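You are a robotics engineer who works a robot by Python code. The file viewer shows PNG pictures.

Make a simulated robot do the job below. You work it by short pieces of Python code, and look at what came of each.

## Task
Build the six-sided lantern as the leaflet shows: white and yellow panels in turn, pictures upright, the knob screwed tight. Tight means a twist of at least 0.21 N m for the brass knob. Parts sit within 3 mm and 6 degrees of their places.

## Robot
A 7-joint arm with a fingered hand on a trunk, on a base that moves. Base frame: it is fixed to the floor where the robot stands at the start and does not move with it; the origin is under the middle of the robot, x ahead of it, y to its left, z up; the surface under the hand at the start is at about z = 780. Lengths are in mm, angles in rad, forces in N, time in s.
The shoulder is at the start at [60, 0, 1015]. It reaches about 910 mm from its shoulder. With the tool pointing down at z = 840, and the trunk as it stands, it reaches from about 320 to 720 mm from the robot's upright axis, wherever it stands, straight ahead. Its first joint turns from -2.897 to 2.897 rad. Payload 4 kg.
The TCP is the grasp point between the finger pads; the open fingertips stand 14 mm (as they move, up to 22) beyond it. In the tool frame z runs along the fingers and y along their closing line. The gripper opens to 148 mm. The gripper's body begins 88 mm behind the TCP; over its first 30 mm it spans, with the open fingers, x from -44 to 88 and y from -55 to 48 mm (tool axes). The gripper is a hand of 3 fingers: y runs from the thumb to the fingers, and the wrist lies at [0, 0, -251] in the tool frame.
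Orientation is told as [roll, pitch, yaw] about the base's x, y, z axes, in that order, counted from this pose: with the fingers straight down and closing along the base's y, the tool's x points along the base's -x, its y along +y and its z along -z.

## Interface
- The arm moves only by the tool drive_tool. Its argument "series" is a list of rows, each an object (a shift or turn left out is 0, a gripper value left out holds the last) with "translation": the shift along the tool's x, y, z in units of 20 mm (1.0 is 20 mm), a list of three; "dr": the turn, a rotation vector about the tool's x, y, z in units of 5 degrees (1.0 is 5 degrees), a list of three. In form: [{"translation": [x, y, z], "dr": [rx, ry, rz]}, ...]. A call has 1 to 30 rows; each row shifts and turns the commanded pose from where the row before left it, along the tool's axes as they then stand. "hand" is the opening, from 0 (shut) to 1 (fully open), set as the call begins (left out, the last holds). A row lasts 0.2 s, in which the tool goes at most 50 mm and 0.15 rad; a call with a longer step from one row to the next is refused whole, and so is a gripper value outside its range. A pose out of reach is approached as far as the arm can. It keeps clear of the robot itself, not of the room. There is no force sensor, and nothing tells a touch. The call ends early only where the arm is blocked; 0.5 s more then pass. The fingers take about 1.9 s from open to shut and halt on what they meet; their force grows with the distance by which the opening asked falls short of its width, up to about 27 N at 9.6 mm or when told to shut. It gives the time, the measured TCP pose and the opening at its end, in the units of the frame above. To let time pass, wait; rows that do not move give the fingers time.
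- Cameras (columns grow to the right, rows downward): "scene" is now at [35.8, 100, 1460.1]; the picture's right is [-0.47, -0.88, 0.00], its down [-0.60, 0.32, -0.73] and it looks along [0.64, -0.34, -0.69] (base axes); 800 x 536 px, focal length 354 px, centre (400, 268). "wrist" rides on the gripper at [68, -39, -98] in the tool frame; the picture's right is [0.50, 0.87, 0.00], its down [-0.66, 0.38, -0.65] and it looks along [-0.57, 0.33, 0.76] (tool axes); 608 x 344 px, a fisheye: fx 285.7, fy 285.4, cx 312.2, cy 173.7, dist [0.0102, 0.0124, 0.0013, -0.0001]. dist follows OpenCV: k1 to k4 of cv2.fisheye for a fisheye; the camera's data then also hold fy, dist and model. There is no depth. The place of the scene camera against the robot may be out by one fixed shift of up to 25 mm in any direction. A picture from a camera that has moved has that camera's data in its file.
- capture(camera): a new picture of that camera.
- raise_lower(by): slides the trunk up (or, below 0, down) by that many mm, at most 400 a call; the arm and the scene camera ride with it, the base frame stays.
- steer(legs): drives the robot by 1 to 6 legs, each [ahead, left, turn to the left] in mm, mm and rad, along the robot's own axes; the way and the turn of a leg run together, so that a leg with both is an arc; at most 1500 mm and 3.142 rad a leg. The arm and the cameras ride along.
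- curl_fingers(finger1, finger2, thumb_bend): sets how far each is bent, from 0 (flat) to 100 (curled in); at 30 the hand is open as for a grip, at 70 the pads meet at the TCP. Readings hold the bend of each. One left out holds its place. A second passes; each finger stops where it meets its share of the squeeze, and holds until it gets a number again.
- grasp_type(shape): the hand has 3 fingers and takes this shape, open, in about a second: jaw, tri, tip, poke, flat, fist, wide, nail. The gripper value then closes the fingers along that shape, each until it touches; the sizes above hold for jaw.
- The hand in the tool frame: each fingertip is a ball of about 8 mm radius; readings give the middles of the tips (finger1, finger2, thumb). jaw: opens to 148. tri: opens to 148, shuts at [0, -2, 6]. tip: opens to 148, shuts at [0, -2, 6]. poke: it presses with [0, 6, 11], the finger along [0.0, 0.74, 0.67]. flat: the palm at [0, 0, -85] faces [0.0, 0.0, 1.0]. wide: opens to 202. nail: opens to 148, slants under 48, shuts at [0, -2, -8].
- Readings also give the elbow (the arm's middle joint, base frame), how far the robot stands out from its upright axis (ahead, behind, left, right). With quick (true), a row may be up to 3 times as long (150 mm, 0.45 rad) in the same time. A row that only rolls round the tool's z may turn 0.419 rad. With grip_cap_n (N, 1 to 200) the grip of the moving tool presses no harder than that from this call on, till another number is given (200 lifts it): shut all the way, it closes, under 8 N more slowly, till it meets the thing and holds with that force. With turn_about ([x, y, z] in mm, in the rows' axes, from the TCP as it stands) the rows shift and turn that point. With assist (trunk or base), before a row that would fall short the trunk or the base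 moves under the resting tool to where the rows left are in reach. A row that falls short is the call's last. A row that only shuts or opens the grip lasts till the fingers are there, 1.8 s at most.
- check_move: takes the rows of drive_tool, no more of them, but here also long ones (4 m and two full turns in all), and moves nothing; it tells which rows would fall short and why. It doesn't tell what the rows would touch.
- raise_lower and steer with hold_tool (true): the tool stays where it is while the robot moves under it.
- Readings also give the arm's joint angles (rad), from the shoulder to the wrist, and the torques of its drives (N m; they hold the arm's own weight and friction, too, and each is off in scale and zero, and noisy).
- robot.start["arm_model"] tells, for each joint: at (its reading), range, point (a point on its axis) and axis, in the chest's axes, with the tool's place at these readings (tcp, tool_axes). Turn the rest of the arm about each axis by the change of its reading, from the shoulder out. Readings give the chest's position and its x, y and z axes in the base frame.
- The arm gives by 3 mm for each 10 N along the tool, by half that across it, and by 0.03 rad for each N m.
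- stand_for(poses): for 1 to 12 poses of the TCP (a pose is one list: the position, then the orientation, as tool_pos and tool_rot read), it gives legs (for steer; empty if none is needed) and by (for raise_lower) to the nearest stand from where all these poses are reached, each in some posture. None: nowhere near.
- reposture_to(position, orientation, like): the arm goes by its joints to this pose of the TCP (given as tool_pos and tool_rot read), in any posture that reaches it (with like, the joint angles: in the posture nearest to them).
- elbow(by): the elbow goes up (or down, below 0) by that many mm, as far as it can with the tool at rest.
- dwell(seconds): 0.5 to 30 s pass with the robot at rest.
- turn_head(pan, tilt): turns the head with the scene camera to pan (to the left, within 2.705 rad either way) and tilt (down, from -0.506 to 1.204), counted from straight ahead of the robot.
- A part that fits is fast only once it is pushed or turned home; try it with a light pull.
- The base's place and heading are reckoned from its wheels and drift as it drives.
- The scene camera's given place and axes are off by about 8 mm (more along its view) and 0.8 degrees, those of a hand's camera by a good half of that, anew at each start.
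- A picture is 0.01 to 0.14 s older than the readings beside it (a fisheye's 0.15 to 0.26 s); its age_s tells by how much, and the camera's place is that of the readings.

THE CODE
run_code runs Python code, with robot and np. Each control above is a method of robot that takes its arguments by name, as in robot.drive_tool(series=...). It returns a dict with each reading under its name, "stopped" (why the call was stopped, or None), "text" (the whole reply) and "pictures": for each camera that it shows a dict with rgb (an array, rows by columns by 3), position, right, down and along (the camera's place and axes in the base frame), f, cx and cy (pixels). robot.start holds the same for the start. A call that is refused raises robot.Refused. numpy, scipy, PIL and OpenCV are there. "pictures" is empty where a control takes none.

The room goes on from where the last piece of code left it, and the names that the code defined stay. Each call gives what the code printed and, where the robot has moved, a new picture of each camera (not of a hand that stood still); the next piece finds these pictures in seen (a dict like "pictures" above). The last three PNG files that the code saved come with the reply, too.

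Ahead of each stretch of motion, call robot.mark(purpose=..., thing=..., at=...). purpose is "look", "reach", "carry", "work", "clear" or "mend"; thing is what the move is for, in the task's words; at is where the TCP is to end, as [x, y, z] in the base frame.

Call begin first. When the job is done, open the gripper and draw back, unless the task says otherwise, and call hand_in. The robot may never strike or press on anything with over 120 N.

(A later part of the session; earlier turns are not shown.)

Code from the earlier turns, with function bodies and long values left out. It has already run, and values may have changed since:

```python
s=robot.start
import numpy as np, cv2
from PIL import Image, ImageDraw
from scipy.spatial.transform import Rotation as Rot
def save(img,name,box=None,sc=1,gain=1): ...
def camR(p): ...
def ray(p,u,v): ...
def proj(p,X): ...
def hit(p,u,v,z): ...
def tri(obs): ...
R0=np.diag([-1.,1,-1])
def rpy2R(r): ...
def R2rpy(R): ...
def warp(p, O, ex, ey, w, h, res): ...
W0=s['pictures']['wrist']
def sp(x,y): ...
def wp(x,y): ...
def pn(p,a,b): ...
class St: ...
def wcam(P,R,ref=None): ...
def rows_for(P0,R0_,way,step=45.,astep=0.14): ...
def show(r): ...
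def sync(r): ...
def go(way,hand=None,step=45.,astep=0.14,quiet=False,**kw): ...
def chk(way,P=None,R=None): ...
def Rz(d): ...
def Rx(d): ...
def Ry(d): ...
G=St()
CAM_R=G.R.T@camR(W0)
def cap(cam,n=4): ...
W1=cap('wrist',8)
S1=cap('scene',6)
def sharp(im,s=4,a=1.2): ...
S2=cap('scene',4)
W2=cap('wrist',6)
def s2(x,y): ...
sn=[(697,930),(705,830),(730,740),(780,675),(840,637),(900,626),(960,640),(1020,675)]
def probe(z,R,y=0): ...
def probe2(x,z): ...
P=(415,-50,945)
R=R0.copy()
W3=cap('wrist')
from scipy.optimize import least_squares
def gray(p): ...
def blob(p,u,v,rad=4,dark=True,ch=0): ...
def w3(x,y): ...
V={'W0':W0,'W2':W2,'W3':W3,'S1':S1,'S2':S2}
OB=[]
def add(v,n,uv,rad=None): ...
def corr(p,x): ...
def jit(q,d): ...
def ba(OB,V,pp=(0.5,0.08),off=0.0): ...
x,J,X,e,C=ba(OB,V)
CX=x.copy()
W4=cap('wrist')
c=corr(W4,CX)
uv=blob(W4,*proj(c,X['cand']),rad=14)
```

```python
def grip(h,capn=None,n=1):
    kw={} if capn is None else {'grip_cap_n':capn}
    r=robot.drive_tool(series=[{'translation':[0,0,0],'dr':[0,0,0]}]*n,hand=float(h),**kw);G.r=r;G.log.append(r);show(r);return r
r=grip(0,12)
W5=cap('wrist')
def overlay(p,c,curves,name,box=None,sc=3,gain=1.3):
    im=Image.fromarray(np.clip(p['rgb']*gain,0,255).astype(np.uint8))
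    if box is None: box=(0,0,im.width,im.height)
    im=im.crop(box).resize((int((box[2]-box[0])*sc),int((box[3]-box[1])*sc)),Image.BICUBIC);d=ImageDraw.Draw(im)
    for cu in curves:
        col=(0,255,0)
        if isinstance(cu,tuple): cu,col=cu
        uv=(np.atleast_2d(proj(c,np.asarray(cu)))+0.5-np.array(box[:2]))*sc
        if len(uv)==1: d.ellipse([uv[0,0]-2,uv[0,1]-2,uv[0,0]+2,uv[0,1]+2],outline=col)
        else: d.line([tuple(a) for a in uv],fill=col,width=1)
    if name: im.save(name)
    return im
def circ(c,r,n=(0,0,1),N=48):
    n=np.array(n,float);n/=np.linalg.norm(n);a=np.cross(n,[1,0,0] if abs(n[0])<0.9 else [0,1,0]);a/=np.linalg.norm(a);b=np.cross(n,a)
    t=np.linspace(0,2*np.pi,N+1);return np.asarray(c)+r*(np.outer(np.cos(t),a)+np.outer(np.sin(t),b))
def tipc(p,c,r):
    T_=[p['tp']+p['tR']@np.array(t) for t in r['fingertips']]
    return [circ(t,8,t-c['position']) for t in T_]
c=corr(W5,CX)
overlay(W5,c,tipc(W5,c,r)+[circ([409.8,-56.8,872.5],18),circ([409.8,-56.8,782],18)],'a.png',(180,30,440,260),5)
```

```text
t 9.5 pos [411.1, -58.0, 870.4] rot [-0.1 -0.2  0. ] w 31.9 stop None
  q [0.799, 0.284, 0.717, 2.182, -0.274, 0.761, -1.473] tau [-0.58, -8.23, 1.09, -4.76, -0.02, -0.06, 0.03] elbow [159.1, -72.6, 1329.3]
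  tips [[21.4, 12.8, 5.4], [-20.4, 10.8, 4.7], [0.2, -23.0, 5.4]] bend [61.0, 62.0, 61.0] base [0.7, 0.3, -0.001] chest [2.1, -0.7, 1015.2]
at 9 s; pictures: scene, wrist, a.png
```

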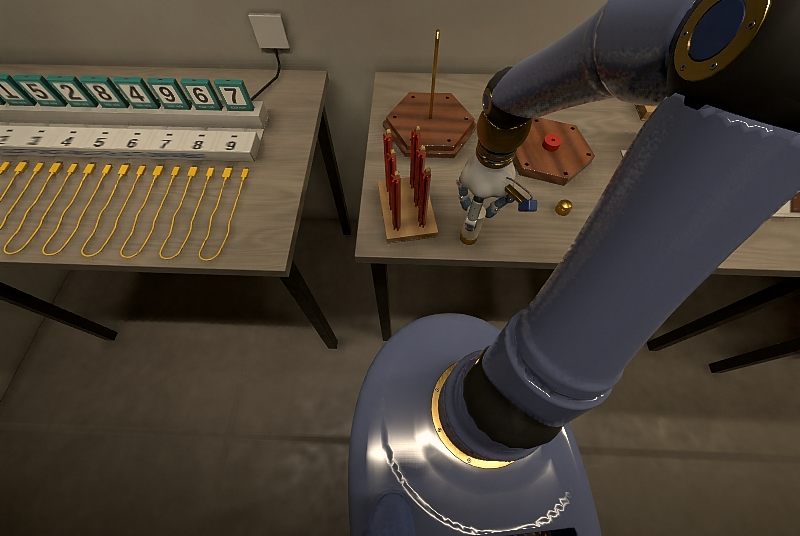

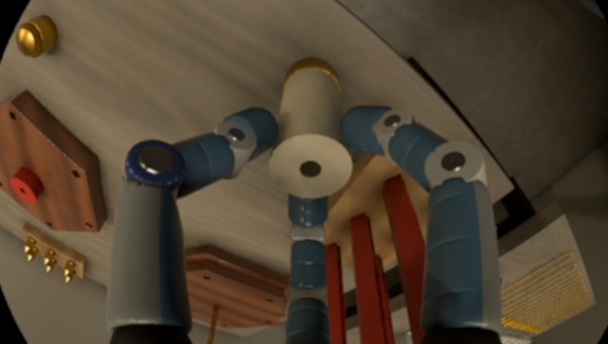

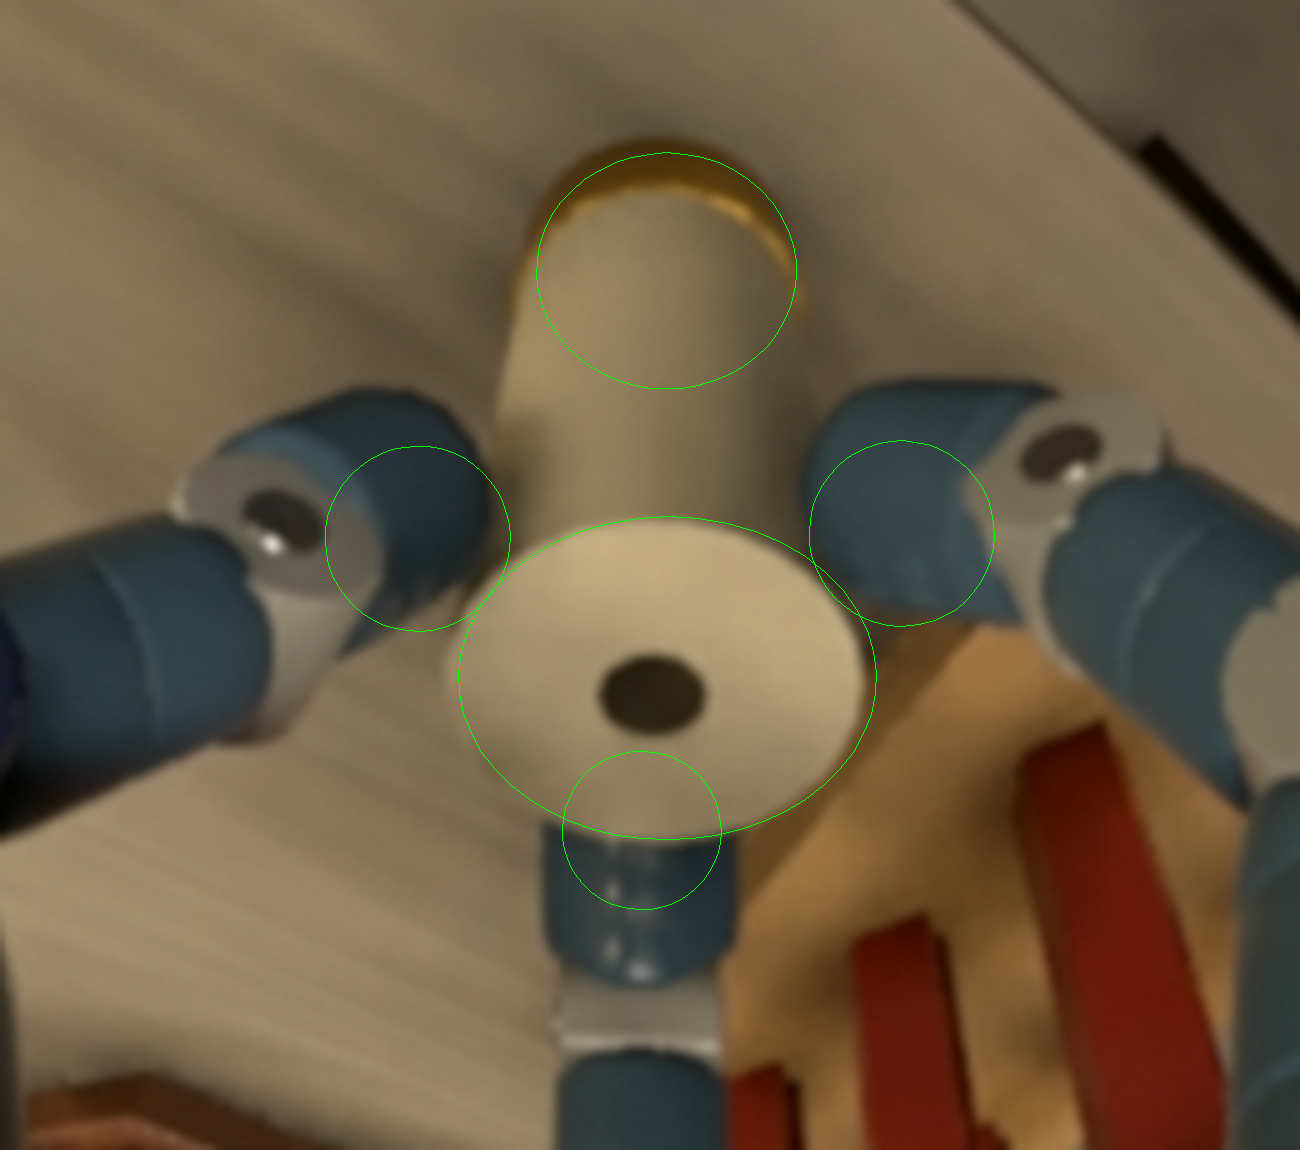

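```python
for n,p in [('0',W0),('1',W1),('2',W2),('3',W3),('4',W4),('5',W5)]:
    print(n,p['tR'].T@(p['position']-p['tp']),np.degrees(Rot.from_matrix(CAM_R.T@p['tR'].T@camR(p)).as_rotvec()), p['position'])
for i in range(3):
    q=robot.capture(camera='wrist')['pictures']['wrist'];print(q['position'],q['along'])
print(seen['wrist']['position'],seen['wrist']['along'], G.r['tool_rot'])
am=s['arm_model']
def fk(q,r=None):
    T_=np.eye(4)
    for i in range(7):
        a=np.array(am['axis'][i]);a=a/np.linalg.norm(a);p=np.array(am['point'][i]);Rr=Rot.from_rotvec(a*(q[i]-am['at'][i])).as_matrix()
        M=np.eye(4);M[:3,:3]=Rr;M[:3,3]=p-Rr@p;T_=T_@M
    P=T_[:3,:3]@np.array(am['tcp'])+T_[:3,3];R=T_[:3,:3]@np.array(am['tool_axes']).T
    if r is not None:
        A=np.array(r['chest axes']).T;P=A@P+np.array(r['chest position']);R=A@R
    return P,R
for r in [s]+G.log:
    P,R=fk(r['joint angles'],r);print(P-np.array(r['tool_pos']),np.degrees(Rot.from_matrix(R@rpy2R(r['tool_rot']).T).as_rotvec()))
```

```text
0 [ 68.3 -39.1 -96.5] [-0.  0.  0.] [ 272.8 -302.3 1192.9]
1 [ 68.53 -39.43 -96.95] [0.07 0.02 0.17] [ 234.4 -557.  1115.4]
2 [ 69.18 -40.88 -96.84] [0.18 0.13 0.13] [ 234.2 -557.4 1114.8]
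3 [ 68.51 -39.78 -95.85] [0.14 0.05 0.06] [ 345.7  -88.6 1038.1]
4 [ 69.2  -38.79 -96.39] [0.08 0.   0.09] [341.6 -96.4 966.7]
5 [ 69.01 -38.79 -96.43] [0.15 0.   0.09] [341.8 -96.6 966.7]
[341.8 -96.6 966.7] [ 0.57  0.32 -0.76]
[341.8 -96.6 966.7] [ 0.57  0.32 -0.76]
[341.8 -96.6 966.7] [ 0.57  0.32 -0.76]
[341.8 -96.6 966.7] [ 0.57  0.32 -0.76] [-0.002, -0.003, 0.0]
[ 2.41 -1.02 -0.23] [ 0.1  -0.08 -0.07]
[ 2.35 -0.65 -0.16] [ 0.05  0.03 -0.15]
[ 2.19 -0.75 -0.22] [ 0.07  0.14 -0.06]
[1.42 0.97 0.61] [-0.06  0.02 -0.04]
[ 0.93  0.97 -0.17] [-0.03  0.14  0.04]
at 9 s; pictures: none, as the robot has not moved
```

```python
c1,c2=C['S1'],C['S2']
def b7(x,y): return (450+x/7-.5,140+y/7-.5)
for n,a,z in [('leg',(771,680),0),('c1',(710,514),780),('c2',(1400,535),780),('c3',(752,145),780),('leafB',(1286,424),780),('leafFoot',(1241,301),780),('knob',(1128,412),798),('prack1',(1281,240),780),('prack2',(1258,180),780)]:
    print(n,hit(c2,*s2(*a),z))
print('leafT',tri([(c2,*s2(1412,112)),(C['W0'],*wp(112,520)),(c1,*b7(372,280)),(corr(W2,CX),458,240)]))
print('leafTR',hit(c1,*b7(1335,92),1040),'leafBR',hit(corr(W2,CX),137,47,780))
for n,a,b in [('w3L',(178,193),(1342,71)),('w3R',(330,168),(1407,72)),('y3L',(372,155),(1427,73)),('y3R',(517,131),(1490,72)),('w1L',(278,282),(1370,120))]:
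    print(n,tri([(c1,*b7(*a)),(c2,*s2(*b))])[0],hit(c1,*b7(*a),935))
for n,a in [('w2L',(222,236)),('w2R',(377,210)),('y2R',(568,172)),('y1R',(624,210))]: print(n,hit(c1,*b7(*a),935))
def c6(x,y): return (250+x/6-.5,190+y/6-.5)
for n,a,b,w in [('p1',(397,815),(855,340),(1068,722)),('p2',(332,698),(846,296),(940,805)),('p3',(278,596),(834,256),None),('p4',(213,896),(793,346),None),('p5',(157,772),(785,302),(1078,820)),('p6',(107,660),(776,261),(980,870))]:
    o=[(c1,*c6(*a)),(c2,*s2(*b))]+([(C['W3'],*w3(*w))] if w else [])
    print(n,tri(o),hit(c2,*s2(*b),950))
for a in [(758,152),(830,136),(904,123),(777,192),(853,177),(930,162)]: print('fin',hit(c1,*c6(*a),820))
print([hit(c2,*s2(*a),945)[:2].round(0).tolist() for a in []],[hit(c2,*s2(*a),800)[:2].round(0).tolist() for a in sn+[(1130,865),(1170,960)]])
```

```text
leg [431.35 145.39   0.  ]
c1 [387.21 187.32 780.  ]
c2 [ 287.63 -519.16  780.  ]
c3 [990.67  97.57 780.  ]
leafB [ 435.31 -461.3   780.  ]
leafFoot [ 622.3  -485.07  780.  ]
knob [ 457.44 -277.83  798.  ]
prack1 [ 722.66 -580.94  780.  ]
prack2 [ 842.28 -599.63  780.  ]
leafT (array([ 582.09, -477.5 , 1043.57]), [array([ 1.6, -0.9]), array([-0.9, -0.2]), array([-0.9,  0.2]), array([ 0.4, -1.4])])
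leafTR [ 525.3  -907.38 1040.  ] leafBR [ 374.93 -877.38  780.  ]
w3L [ 906.2  -676.17  884.59] [ 827.67 -605.58  935.  ]
w3R [ 894.28 -760.68  884.16] [ 814.54 -681.54  935.  ]
y3L [ 927.07 -823.24  861.97] [ 815.56 -706.99  935.  ]
y3R [ 914.39 -907.97  863.29] [ 802.66 -782.96  935.  ]
w1L [ 795.05 -650.51  893.72] [ 742.94 -593.88  935.  ]
w2L [ 786.47 -598.11  935.  ]
w2R [ 773.14 -673.71  935.  ]
y2R [ 760.45 -774.55  935.  ]
y1R [ 721.42 -770.56  935.  ]
p1 (array([445.79,  38.  , 959.02]), [array([-0.6,  0.4]), array([ 0.7, -0.7]), array([ 0.6, -1.4])]) [452.55  37.57 950.  ]
p2 (array([497.45,  39.99, 959.88]), [array([0.1, 0.3]), array([ 0. , -0.6]), array([ 0.3, -0.5])]) [506.17  38.2  950.  ]
p3 (array([573.45,  39.88, 936.8 ]), [array([-0.1, -0.2]), array([0. , 0.2])]) [559.08  42.44 950.  ]
p4 (array([455.35,  92.13, 944.82]), [array([-0.2, -0.2]), array([0.1, 0.3])]) [451.3   92.78 950.  ]
p5 (array([495.99,  95.03, 958.46]), [array([-0.2,  0.1]), array([ 0.2, -0.1]), array([ 0.1, -0.2])]) [504.46  94.65 950.  ]
p6 (array([548.01,  98.08, 958.66]), [array([-0.4,  0.2]), array([0.3, 0. ]), array([-0.2,  0.2])]) [558.03  97.99 950.  ]
fin [ 891.57 -286.58  820.  ]
fin [ 886.99 -326.75  820.  ]
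fin [ 879.29 -367.3   820.  ]
fin [ 854.37 -279.61  820.  ]
fin [ 847.76 -320.17  820.  ]
fin [ 840.79 -361.93  820.  ]
[] [[9.0, 214.0], [80.0, 204.0], [150.0, 179.0], [202.0, 131.0], [232.0, 72.0], [237.0, 15.0], [218.0, -38.0], [179.0, -85.0], [17.0, -134.0], [-50.0, -143.0]]
at 9 s; pictures: none, as the robot has not moved
```

```python
print('wheel',hit(C['W0'],340+450/5,150/5,100),hit(C['W0'],340+280/5,80/5,150))
robot.mark(purpose='carry',thing='candle',at=[750,-22,1100])
r=robot.raise_lower(by=140);show(r);print(r['trunk travel left (down, up)'],r['stands out'])
G.P=G.P+[0,0,r['chest position'][2]-1015.3];G.r=r;print(G.P)
W6=cap('wrist');S6=cap('scene')
save(S6['rgb'],'a.png',None,2,gain=1.5)
```

```text
wheel [220.01 199.88 100.  ] [258.56  37.42 150.  ]
t 11.8 pos [411.4, -54.7, 1010.0] rot [-0.2 -0.2  0. ] w 32.1 stop None
  q [0.806, 0.286, 0.73, 2.18, -0.279, 0.763, -1.464] tau [0.26, -8.9, 1.53, -5.24, 0.12, 0.07, -0.05] elbow [161.1, -71.4, 1469.9]
  tips [[20.6, 12.1, 5.0], [-18.9, 11.0, 4.8], [0.1, -21.9, 4.4]] bend [62.0, 62.0, 62.0] base [0.7, 0.3, -0.001] chest [0.1, 0.2, 1154.2]
[-590.0, 0.0] [471.0, 285.0, 328.0, 261.0]
[ 410.3  -56.6 1010.9]
at 12 s; pictures: scene, wrist, a.png
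```

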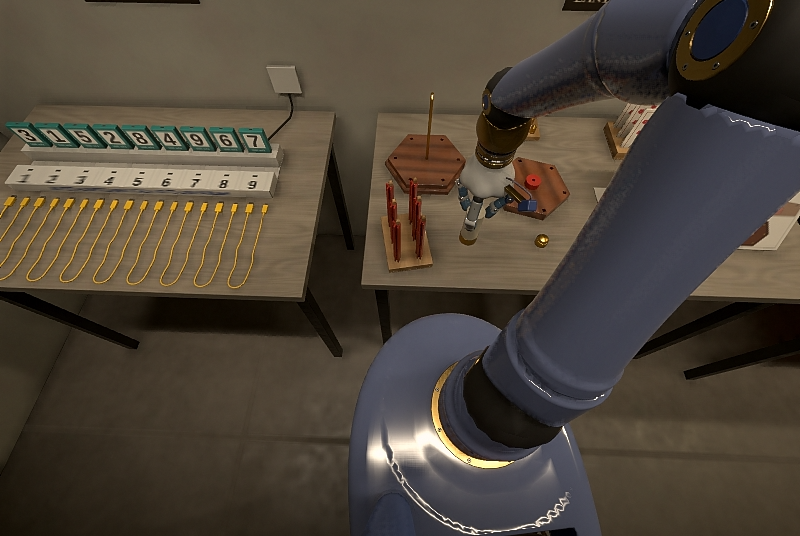

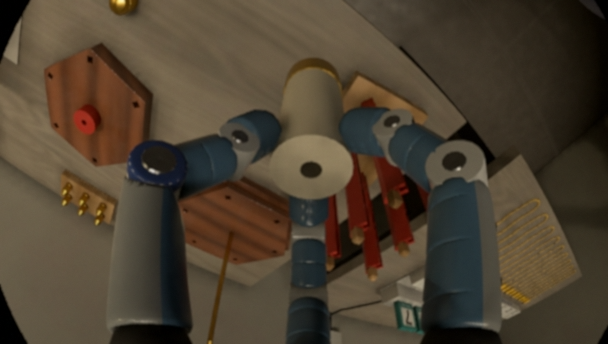

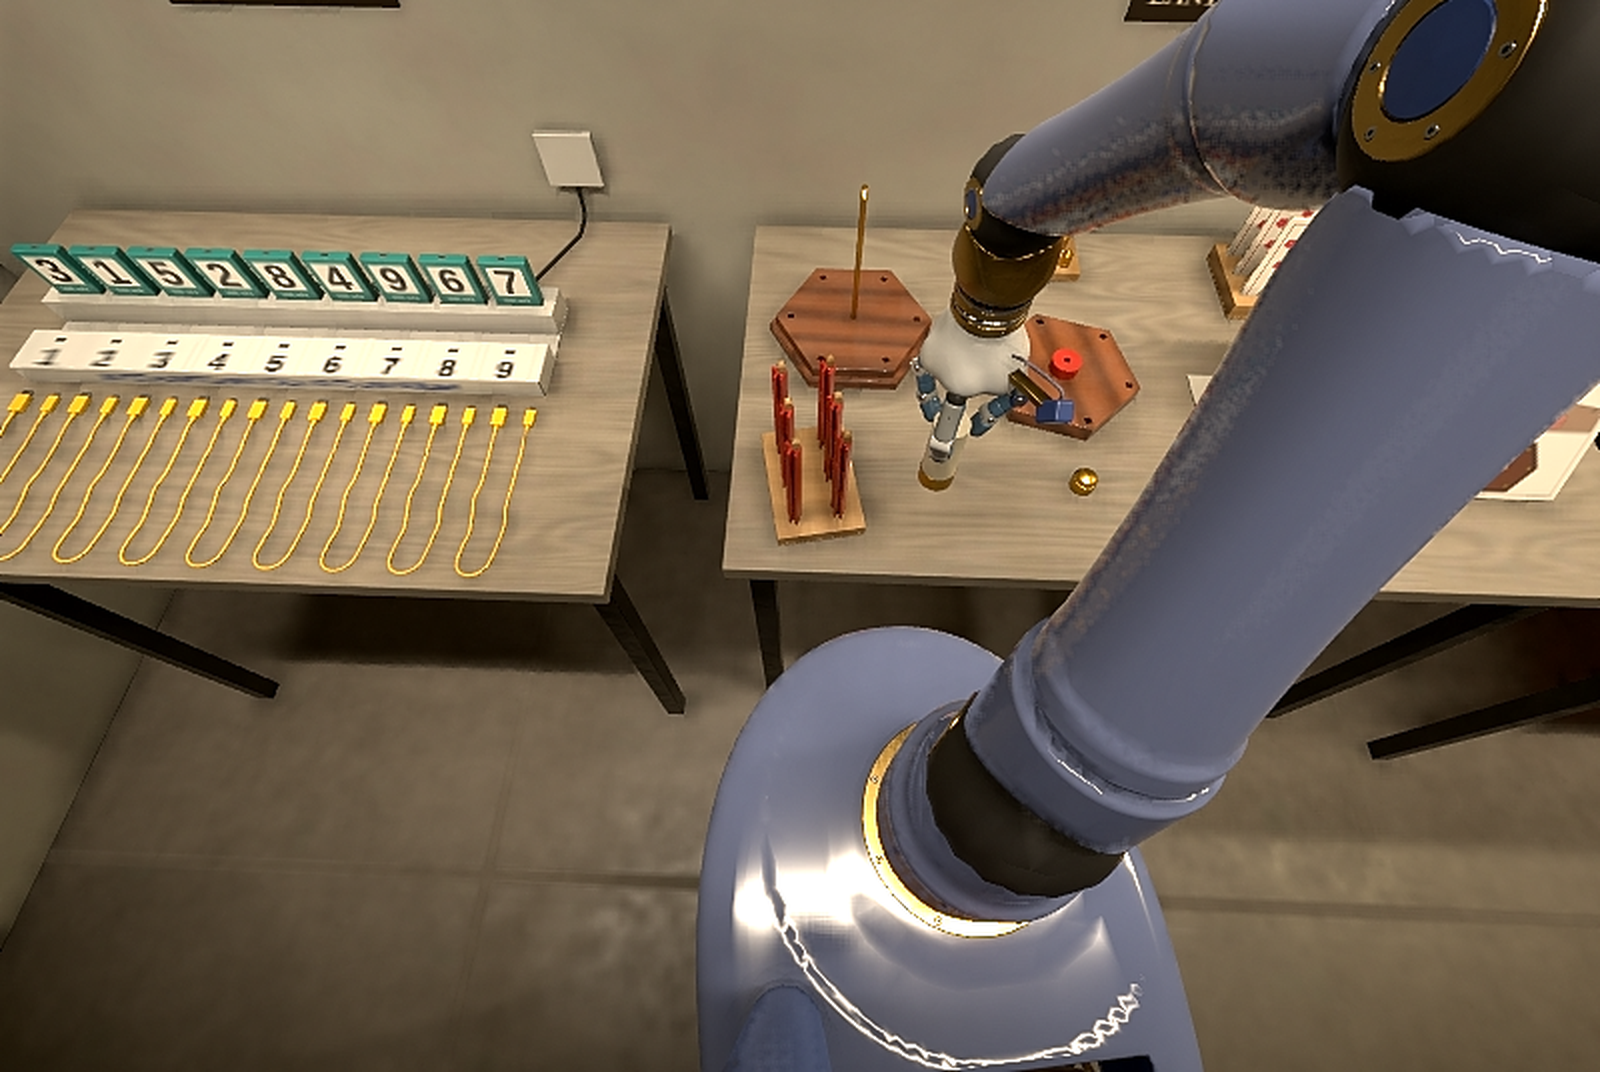

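```python
r=robot.steer(legs=[[90,-170,0],[110,-125,0]]);show(r);print(r['stands out'],r['text'][:200]);G.r=r
S7=cap('scene');W7=cap('wrist')
save(S7['rgb'],'a.png',None,2,gain=1.5)
```

```text
t 14.8 pos [607.3, -352.0, 1010.7] rot [-0.2 -0.2  0.1] w 32.0 stop None
  q [0.808, 0.286, 0.73, 2.18, -0.279, 0.764, -1.466] tau [-0.28, -8.74, 1.3, -4.88, -0.01, -0.03, 0.0] elbow [358.1, -365.7, 1471.5]
  tips [[20.6, 12.1, 5.0], [-20.1, 11.4, 5.0], [0.1, -21.9, 4.4]] bend [62.0, 62.0, 62.0] base [196.4, -295.4, 0.005] chest [197.5, -296.5, 1154.9]
[471.0, 349.0, 328.0, 308.0] time_s: 14.8
tool_pos: [607.3, -352.0, 1010.7]
tool_rot: [-0.004, -0.003, 0.002]
gripper_width: 32.0
shape: jaw
bend: [62.0, 62.0, 62.0]
fingertips: [[20.6, 12.1, 5.0], [-20.1, 11.4, 5.0], [0.1, -21.9
at 15 s; pictures: scene, wrist, a.png
```

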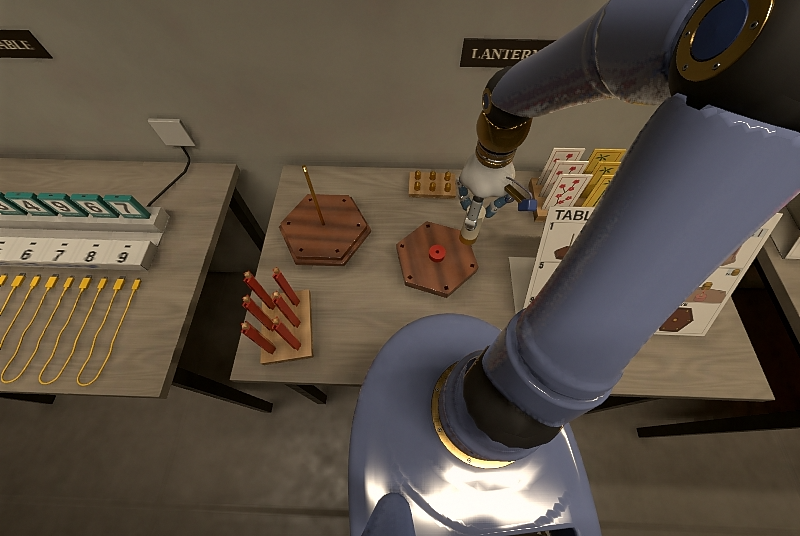

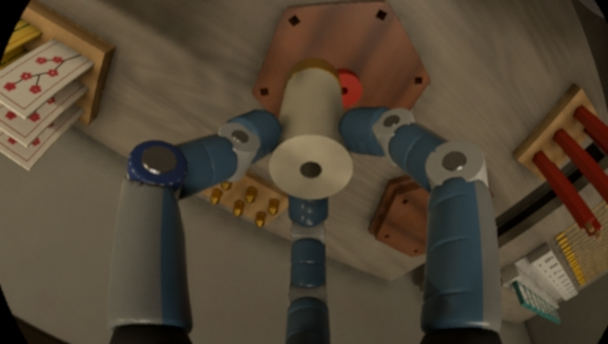

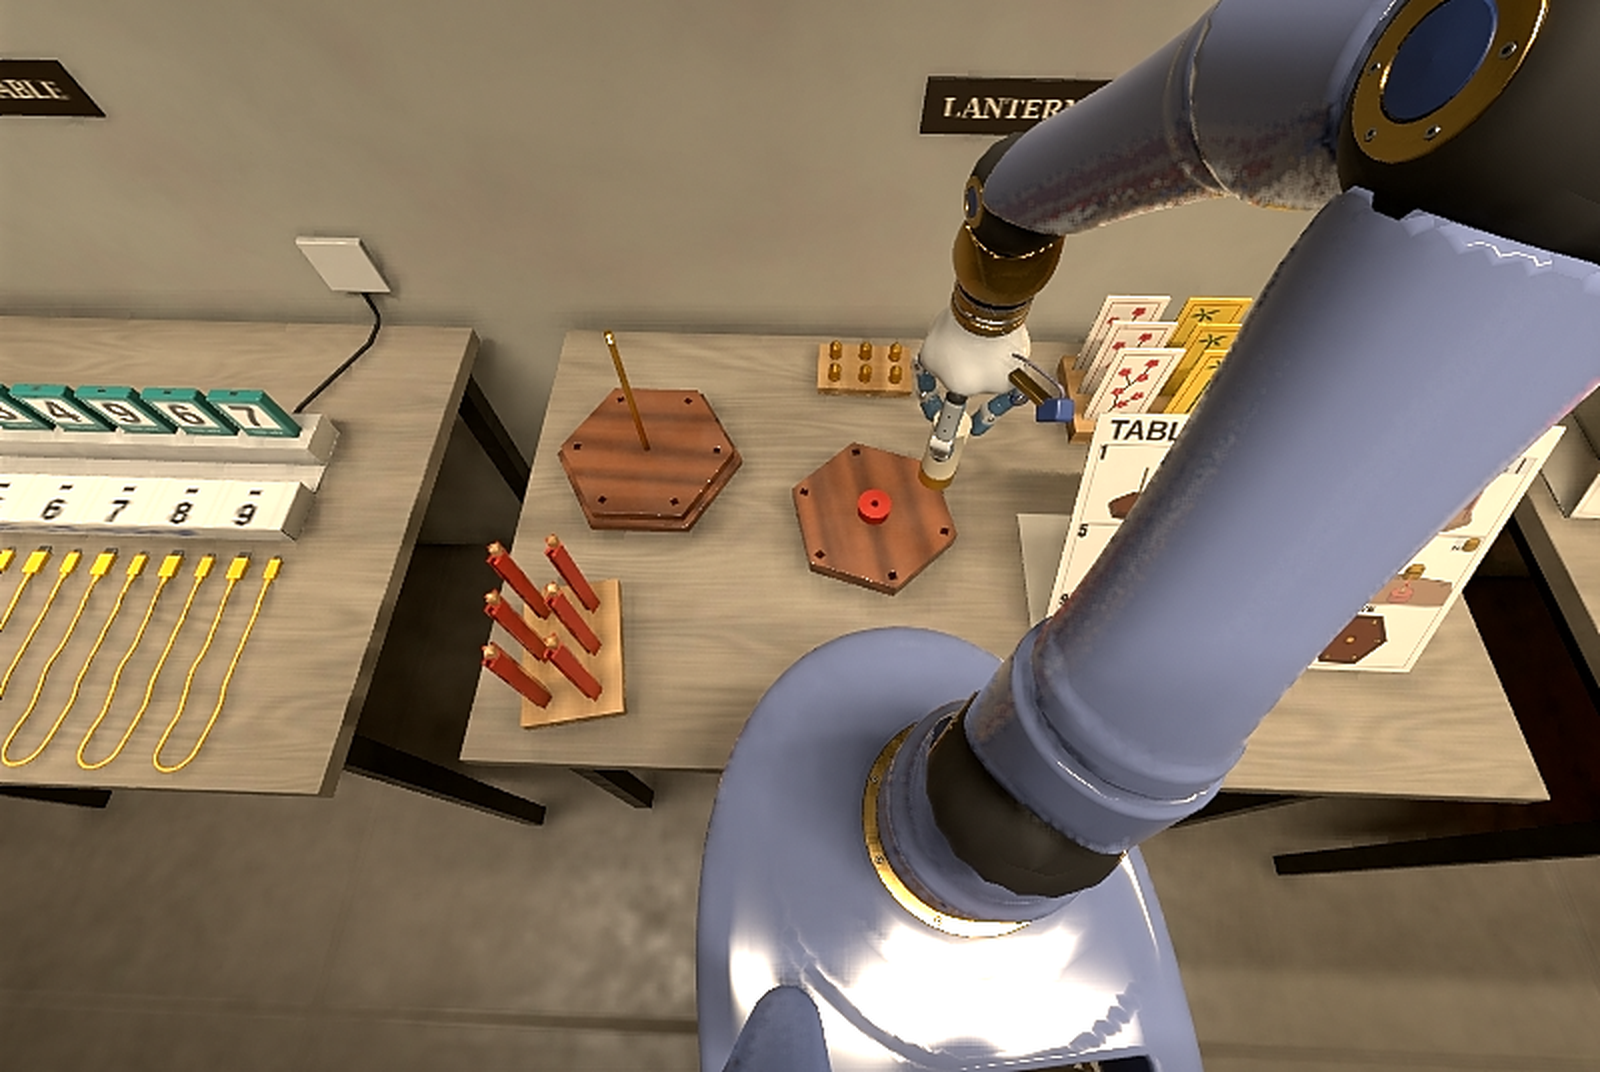

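```python
c7=corr(S7,CX)
print([ (n,(hit(c7,*blob(S7,*s2(*a),3),X[n][2])-X[n]).round(1).tolist()) for n,a in [('B0',(674,501)),('B1',(717,450)),('B2',(688,400)),('B3',(621,400)),('B4',(576,447)),('B5',(602,499)),('L0',(892,575)),('L5',(819,554)),('L4',(804,491))]])
for n,a,b in [('w3L',(178,193),(1107,296)),('w3R',(330,168),(1169,297)),('y3L',(372,155),(1188,298)),('w1L',(278,282),(1118,348))]:
    print(n,tri([(c1,*b7(*a)),(c7,*s2(*b))]))
r=robot.steer(legs=[[108,-22,0]]);show(r);print(r['stands out']);sync(r)
S8=cap('scene');W8=cap('wrist')
save(S8['rgb'],'a.png',None,2,gain=1.5)
```

```text
[('B0', [1.4, -0.5, 0.0]), ('B1', [1.6, -0.8, 0.0]), ('B2', [1.6, -0.1, -0.0]), ('B3', [0.4, 0.7, 0.0]), ('B4', [-0.9, -0.4, 0.0]), ('B5', [2.6, -0.2, 0.0]), ('L0', [2.4, -0.8, 0.0]), ('L5', [1.4, -0.4, 0.0]), ('L4', [1.6, -0.4, 0.0])]
w3L (array([ 830.76, -606.44,  933.77]), [array([-0.4, -0.1]), array([0.5, 0.3])])
w3R (array([ 820.29, -682.79,  933.23]), [array([-1. , -0.3]), array([1.1, 0.8])])
y3L (array([ 812.32, -700.51,  938.46]), [array([-0.7, -0.2]), array([0.8, 0.5])])
w1L (array([ 747.47, -594.68,  933.46]), [array([-0.8, -0.3]), array([0.9, 0.7])])
t 16.2 pos [716.9, -372.7, 1010.0] rot [-0.2 -0.2  0.1] w 32.0 stop None
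  q [0.808, 0.286, 0.73, 2.18, -0.279, 0.764, -1.466] tau [0.12, -8.78, 1.46, -4.84, 0.11, -0.1, -0.05] elbow [464.6, -388.1, 1469.3]
  tips [[20.6, 12.1, 5.0], [-20.1, 11.4, 5.0], [0.1, -21.9, 4.4]] bend [62.0, 62.0, 62.0] base [304.3, -318.6, 0.002] chest [305.7, -317.4, 1154.3]
[470.0, 334.0, 328.0, 298.0]
at 16 s; pictures: scene, wrist, a.png
```

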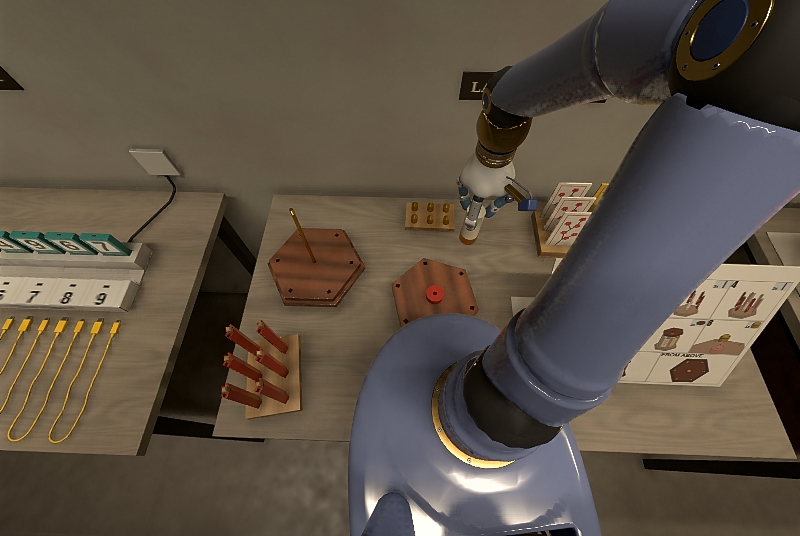

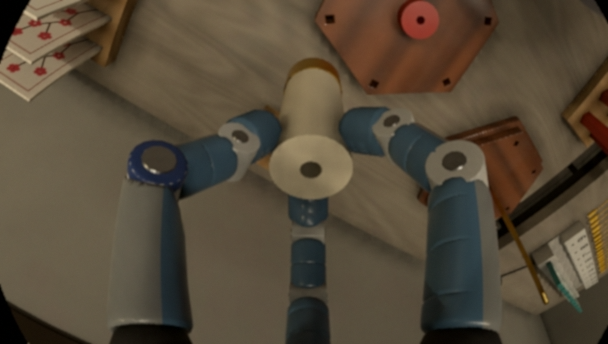

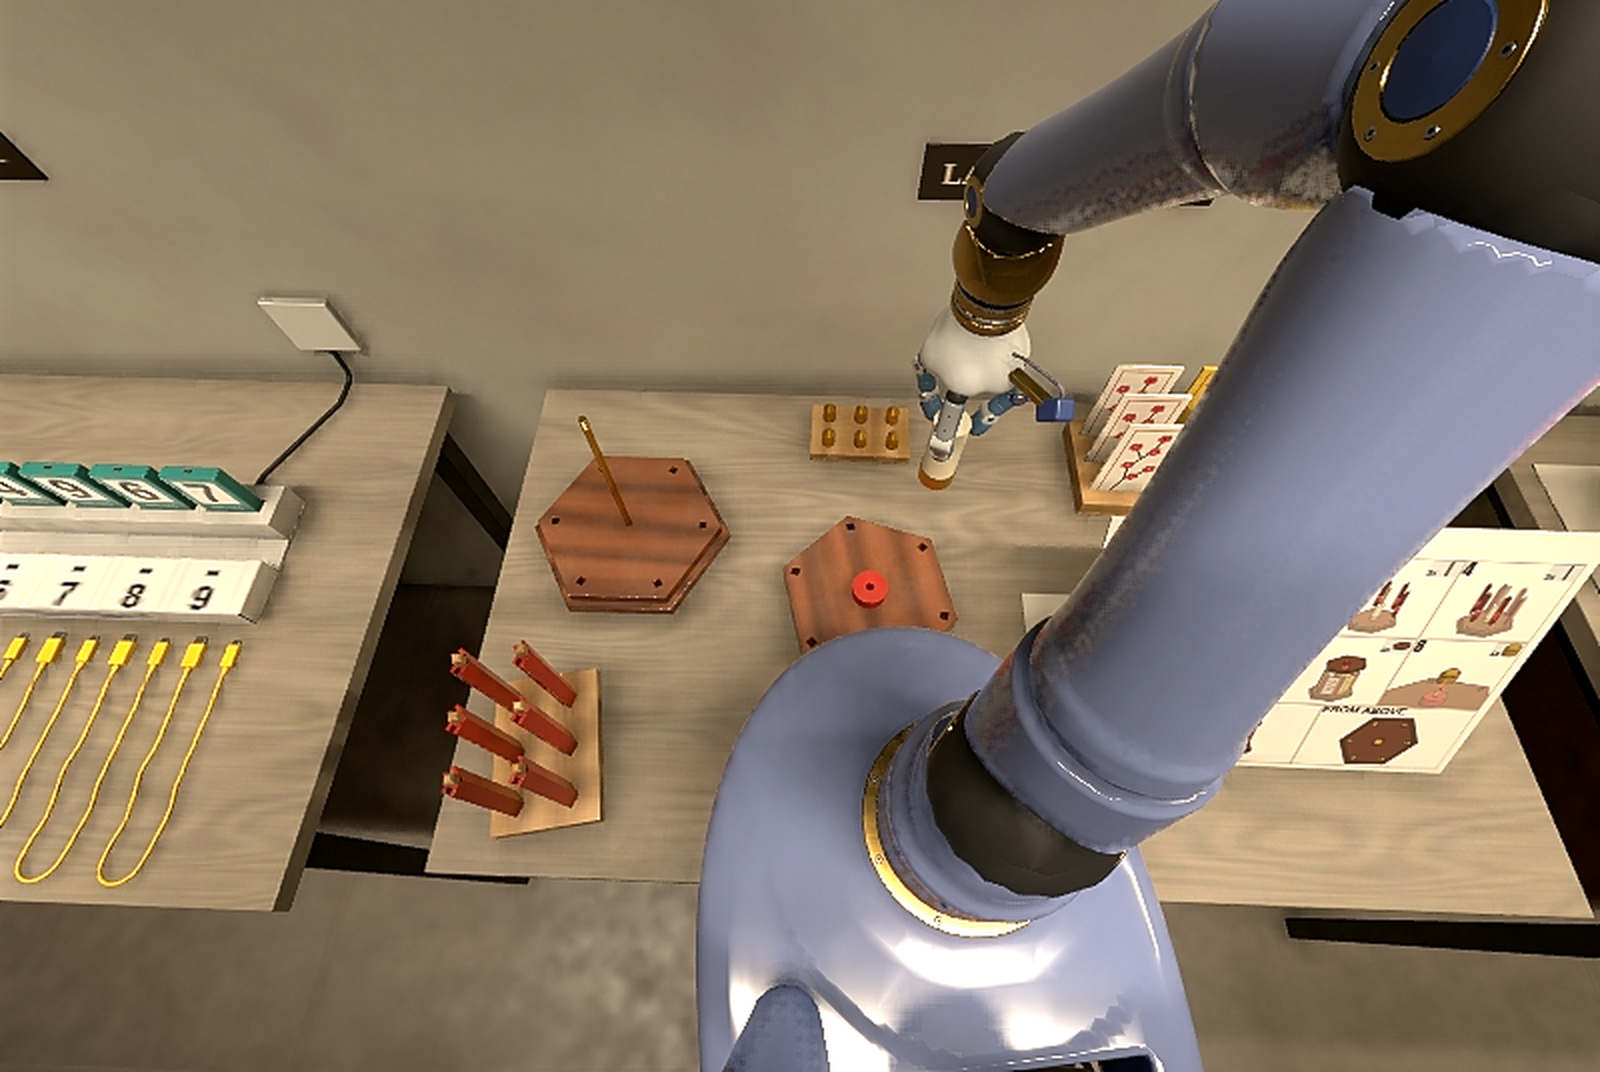

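```python
save(S8['rgb'],'a.png',(210,305,310,425),11,gain=1.6)
save(W3['rgb'],'b.png',(320,220,450,344),9,gain=1.9)
def topview(p,c,ctr,z,size,res,gain=1.5):
    q=dict(c);q['rgb']=p['rgb'];n=int(size/res)
    return np.clip(warp(q,np.array([ctr[0]+size/2,ctr[1]+size/2,z]),np.array([0,-1.,0]),np.array([-1.,0,0]),n,n,res)*gain,0,255)
save(np.hstack([topview(S8,corr(S8,CX),(750,-22),810.5,280,0.35),topview(W7,corr(W7,CX),(632,-298),803,280,0.35)]),'c.png')
```

```text
at 16 s; pictures: a.png, b.png, c.png
```

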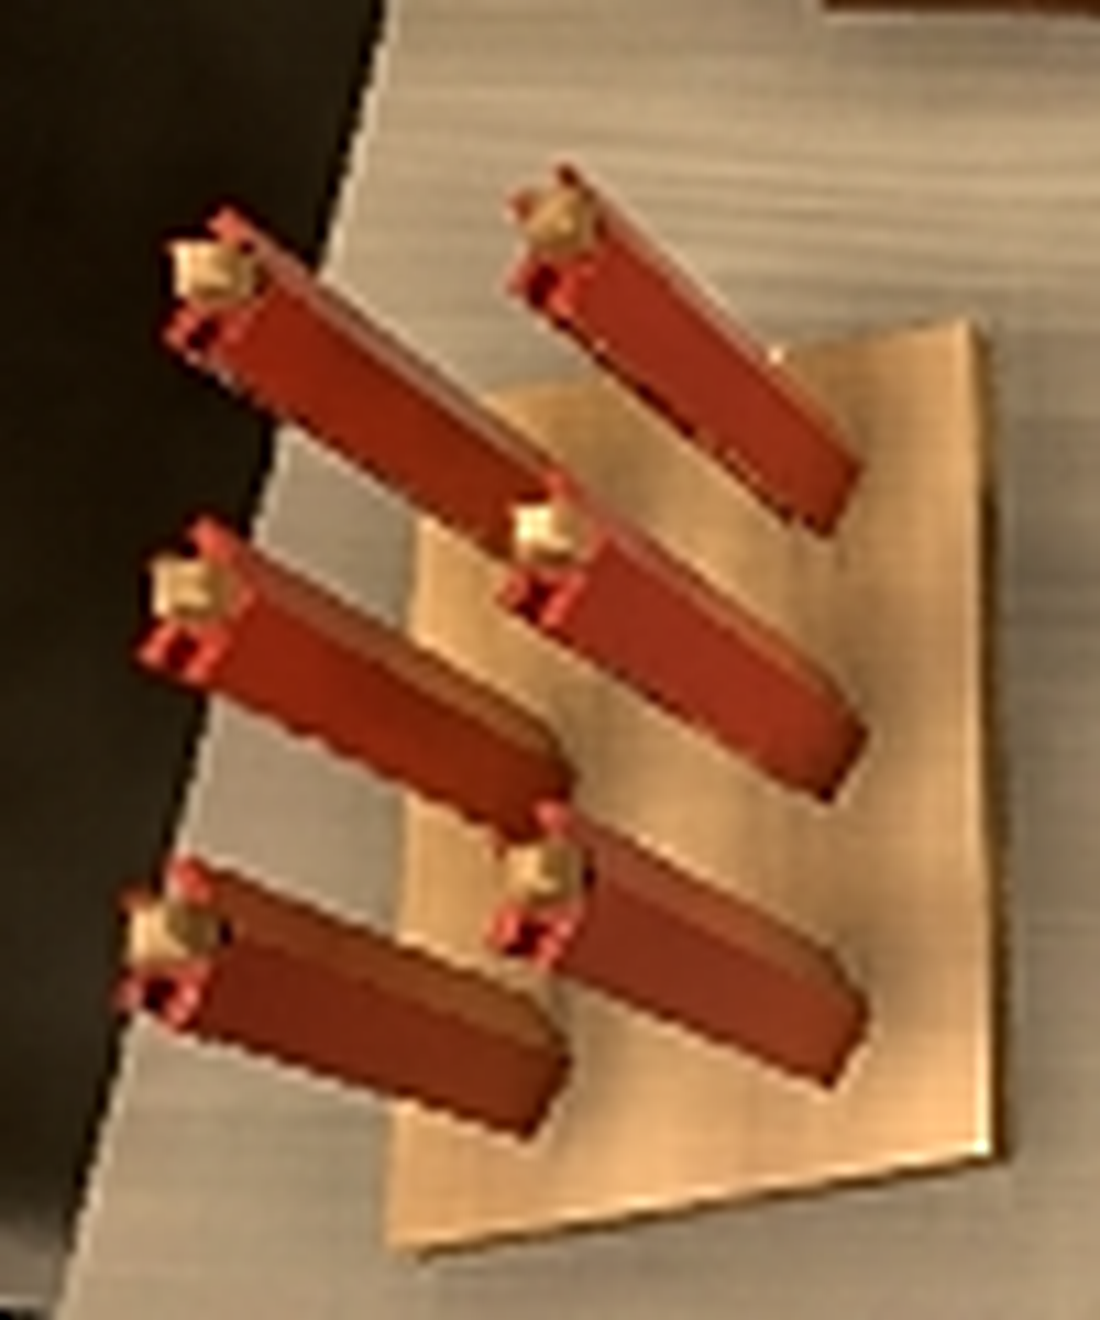

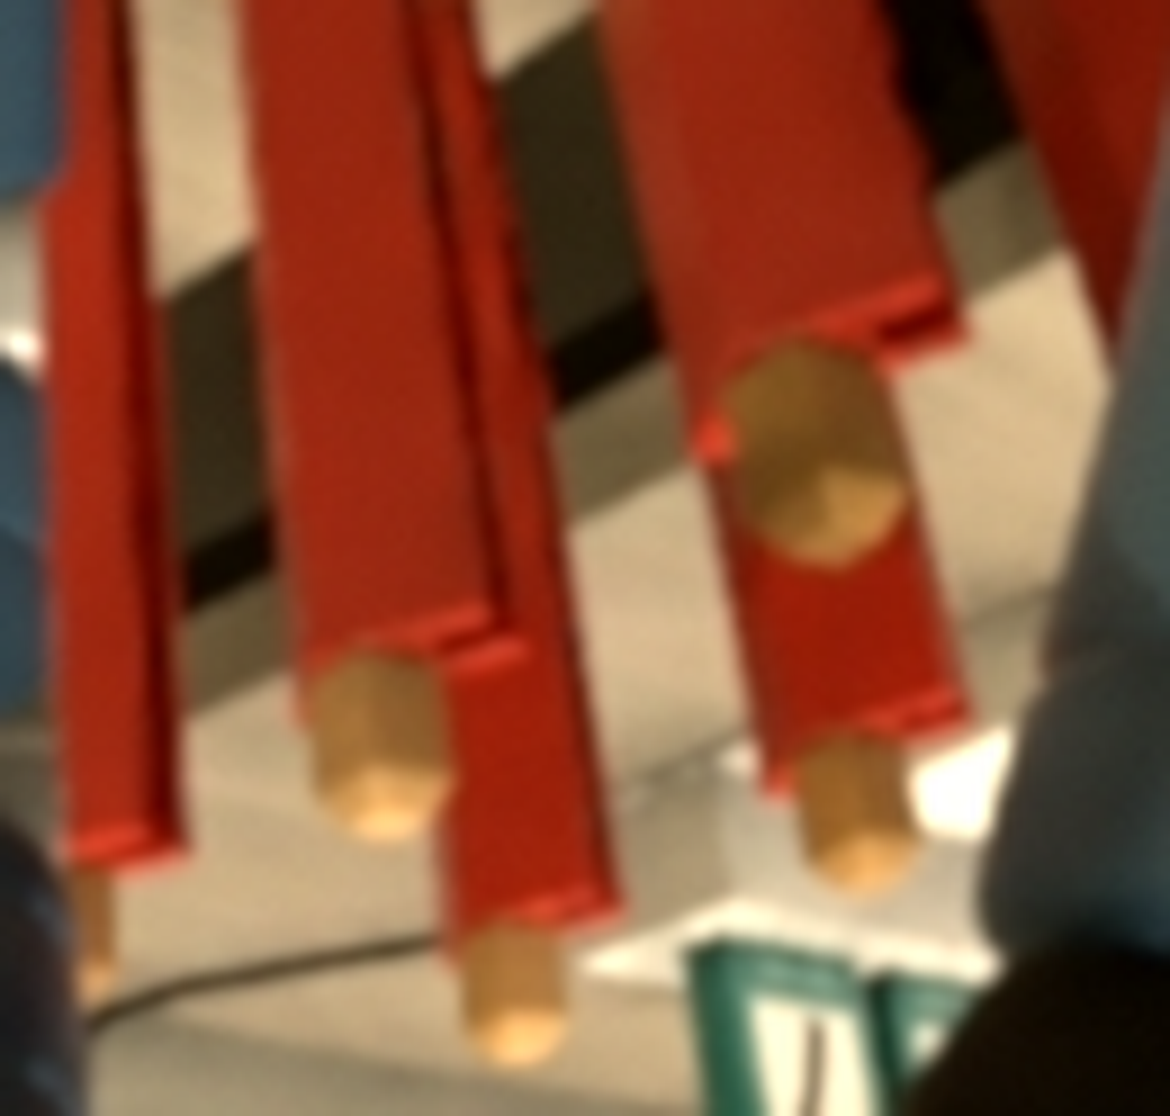

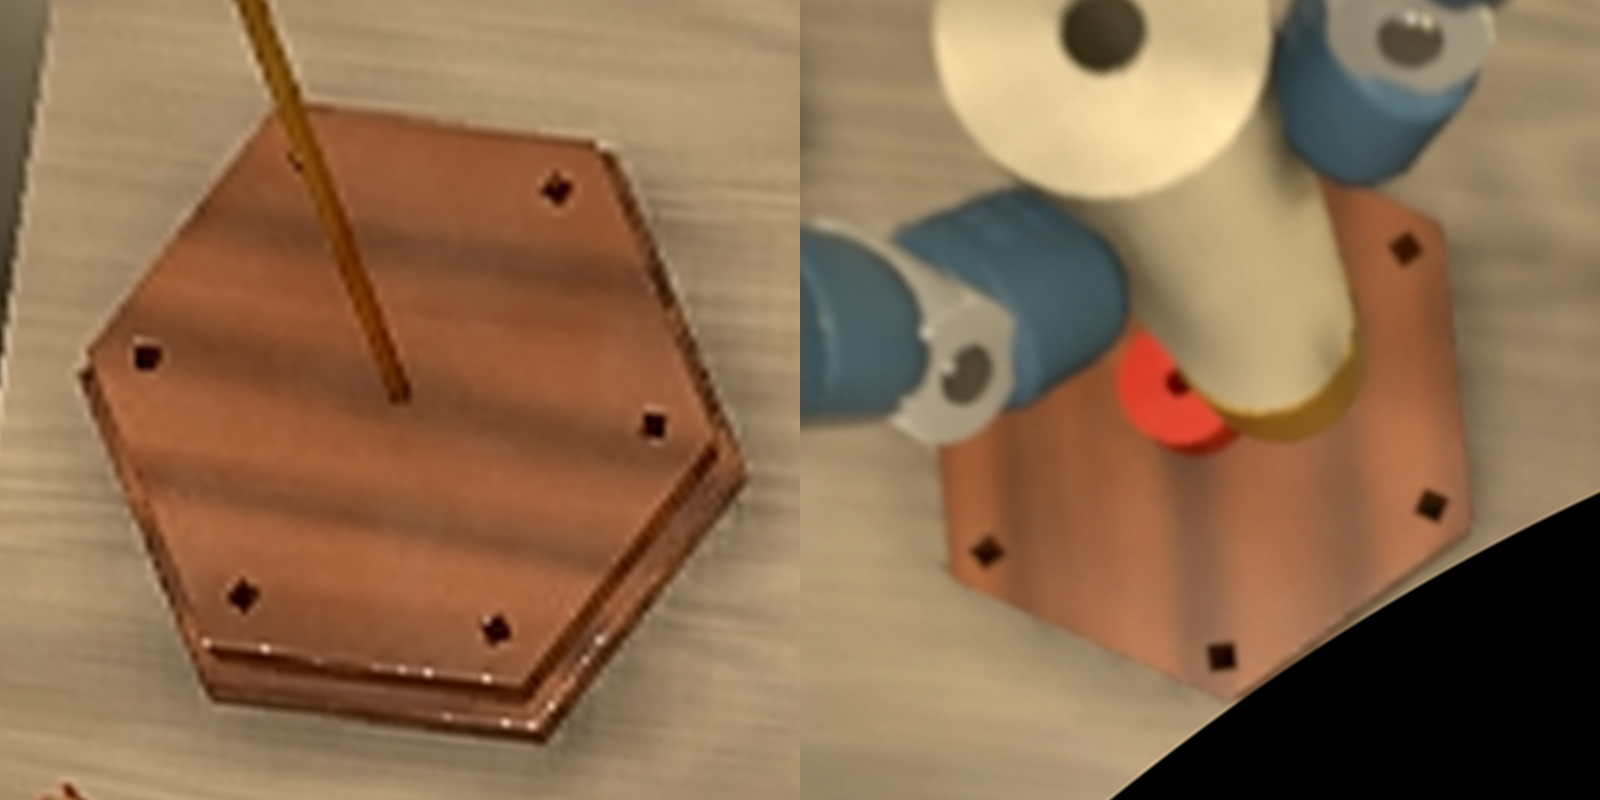

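```python
CAM_T=np.array([68.7,-39.3,-96.5])
CAM_R=CAM_R@Rot.from_rotvec(np.radians([0.1,0.03,0.09])).as_matrix()
mk=np.zeros((344,608),np.uint8)
for poly in ([(105,344),(112,200),(125,150),(160,138),(215,125),(245,105),(280,110),(285,70),(312,55),(340,70),(345,105),(400,103),(440,135),(485,150),(497,230),(503,344),(422,344),(425,195),(385,160),(352,158),(350,185),(330,200),(332,344),(284,344),(288,200),(268,160),(235,182),(182,200),(192,344)],):
    cv2.fillPoly(mk,[np.array(poly,np.int32)],1)
mk=cv2.dilate(mk,np.ones((9,9),np.uint8))
def vis(c,Xs,mk=mk):
    uv=proj(c,np.atleast_2d(Xs));o=[]
    for u,v in uv: o.append(bool(8<u<600 and 6<v<338 and np.hypot(u-312,v-174)<300 and not mk[int(v),int(u)]))
    return o,uv
tg=np.array([[750,-22,1008]]+[X['B%d'%i] for i in range(6)])
res=[]
for y in (-200,-160,-120,-90):
  for z in (1060,1090,1120):
    for yaw in (-45,-30,-15,0,15,30):
        P=(717+(y+373)/351*33,y,z);o,uv=vis(wcam(P,Rz(yaw)@R0),tg)
        if o[0]: res.append((sum(o),y,z,yaw,uv[0].round(0).tolist()))
res.sort(reverse=True);print(*res[:14],sep='\n')
for yaw in (-57,-30,0): print(yaw,vis(wcam((750,-22,1112),Rz(yaw)@R0),tg)[0])
```

```text
(6, -200, 1090, -30, [521.0, 122.0])
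(5, -90, 1060, 15, [374.0, 177.0])
(5, -120, 1120, -45, [436.0, 60.0])
(5, -120, 1090, -45, [451.0, 75.0])
(5, -120, 1060, -45, [470.0, 93.0])
(5, -160, 1120, -15, [453.0, 131.0])
(5, -160, 1120, -30, [470.0, 97.0])
(5, -160, 1120, -45, [480.0, 59.0])
(5, -160, 1090, -30, [486.0, 114.0])
(5, -160, 1090, -45, [498.0, 72.0])
(5, -160, 1060, -30, [505.0, 135.0])
(5, -160, 1060, -45, [521.0, 90.0])
(5, -200, 1120, -30, [504.0, 105.0])
(5, -200, 1120, -45, [518.0, 58.0])
-57 [False, False, True, False, True, True, False]
-30 [False, False, True, True, False, True, False]
0 [False, False, False, True, False, True, False]
at 16 s; pictures: none, as the robot has not moved
```

```python
robot.mark(purpose='carry',thing='candle',at=[750,-22,925])
r=go([((740,-125,1100),Rz(-42)@R0)])
W9=cap('wrist');S9=cap('scene')
overlay(W9,corr(W9,CX),[[t] for t in tg],'a.png',None,2.6)
```

```text
t 17.9 pos [738.1, -122.7, 1101.1] rot [ -0.4   0.  -42. ] w 31.9 stop None
  q [0.131, 0.319, 0.737, 1.808, -0.239, 1.11, -0.147] tau [-0.19, -10.34, 1.61, -5.91, -0.01, 0.0, 0.04] elbow [500.1, -308.2, 1463.0]
  tips [[20.6, 12.1, 5.0], [-18.6, 11.1, 4.8], [0.1, -21.9, 4.4]] bend [62.0, 62.0, 62.0] base [304.1, -318.6, 0.002] chest [305.9, -318.9, 1154.3]
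  err [-1.9  2.3  1.1] [-0.3   0.27  0.  ]
at 18 s; pictures: scene, wrist, a.png
```

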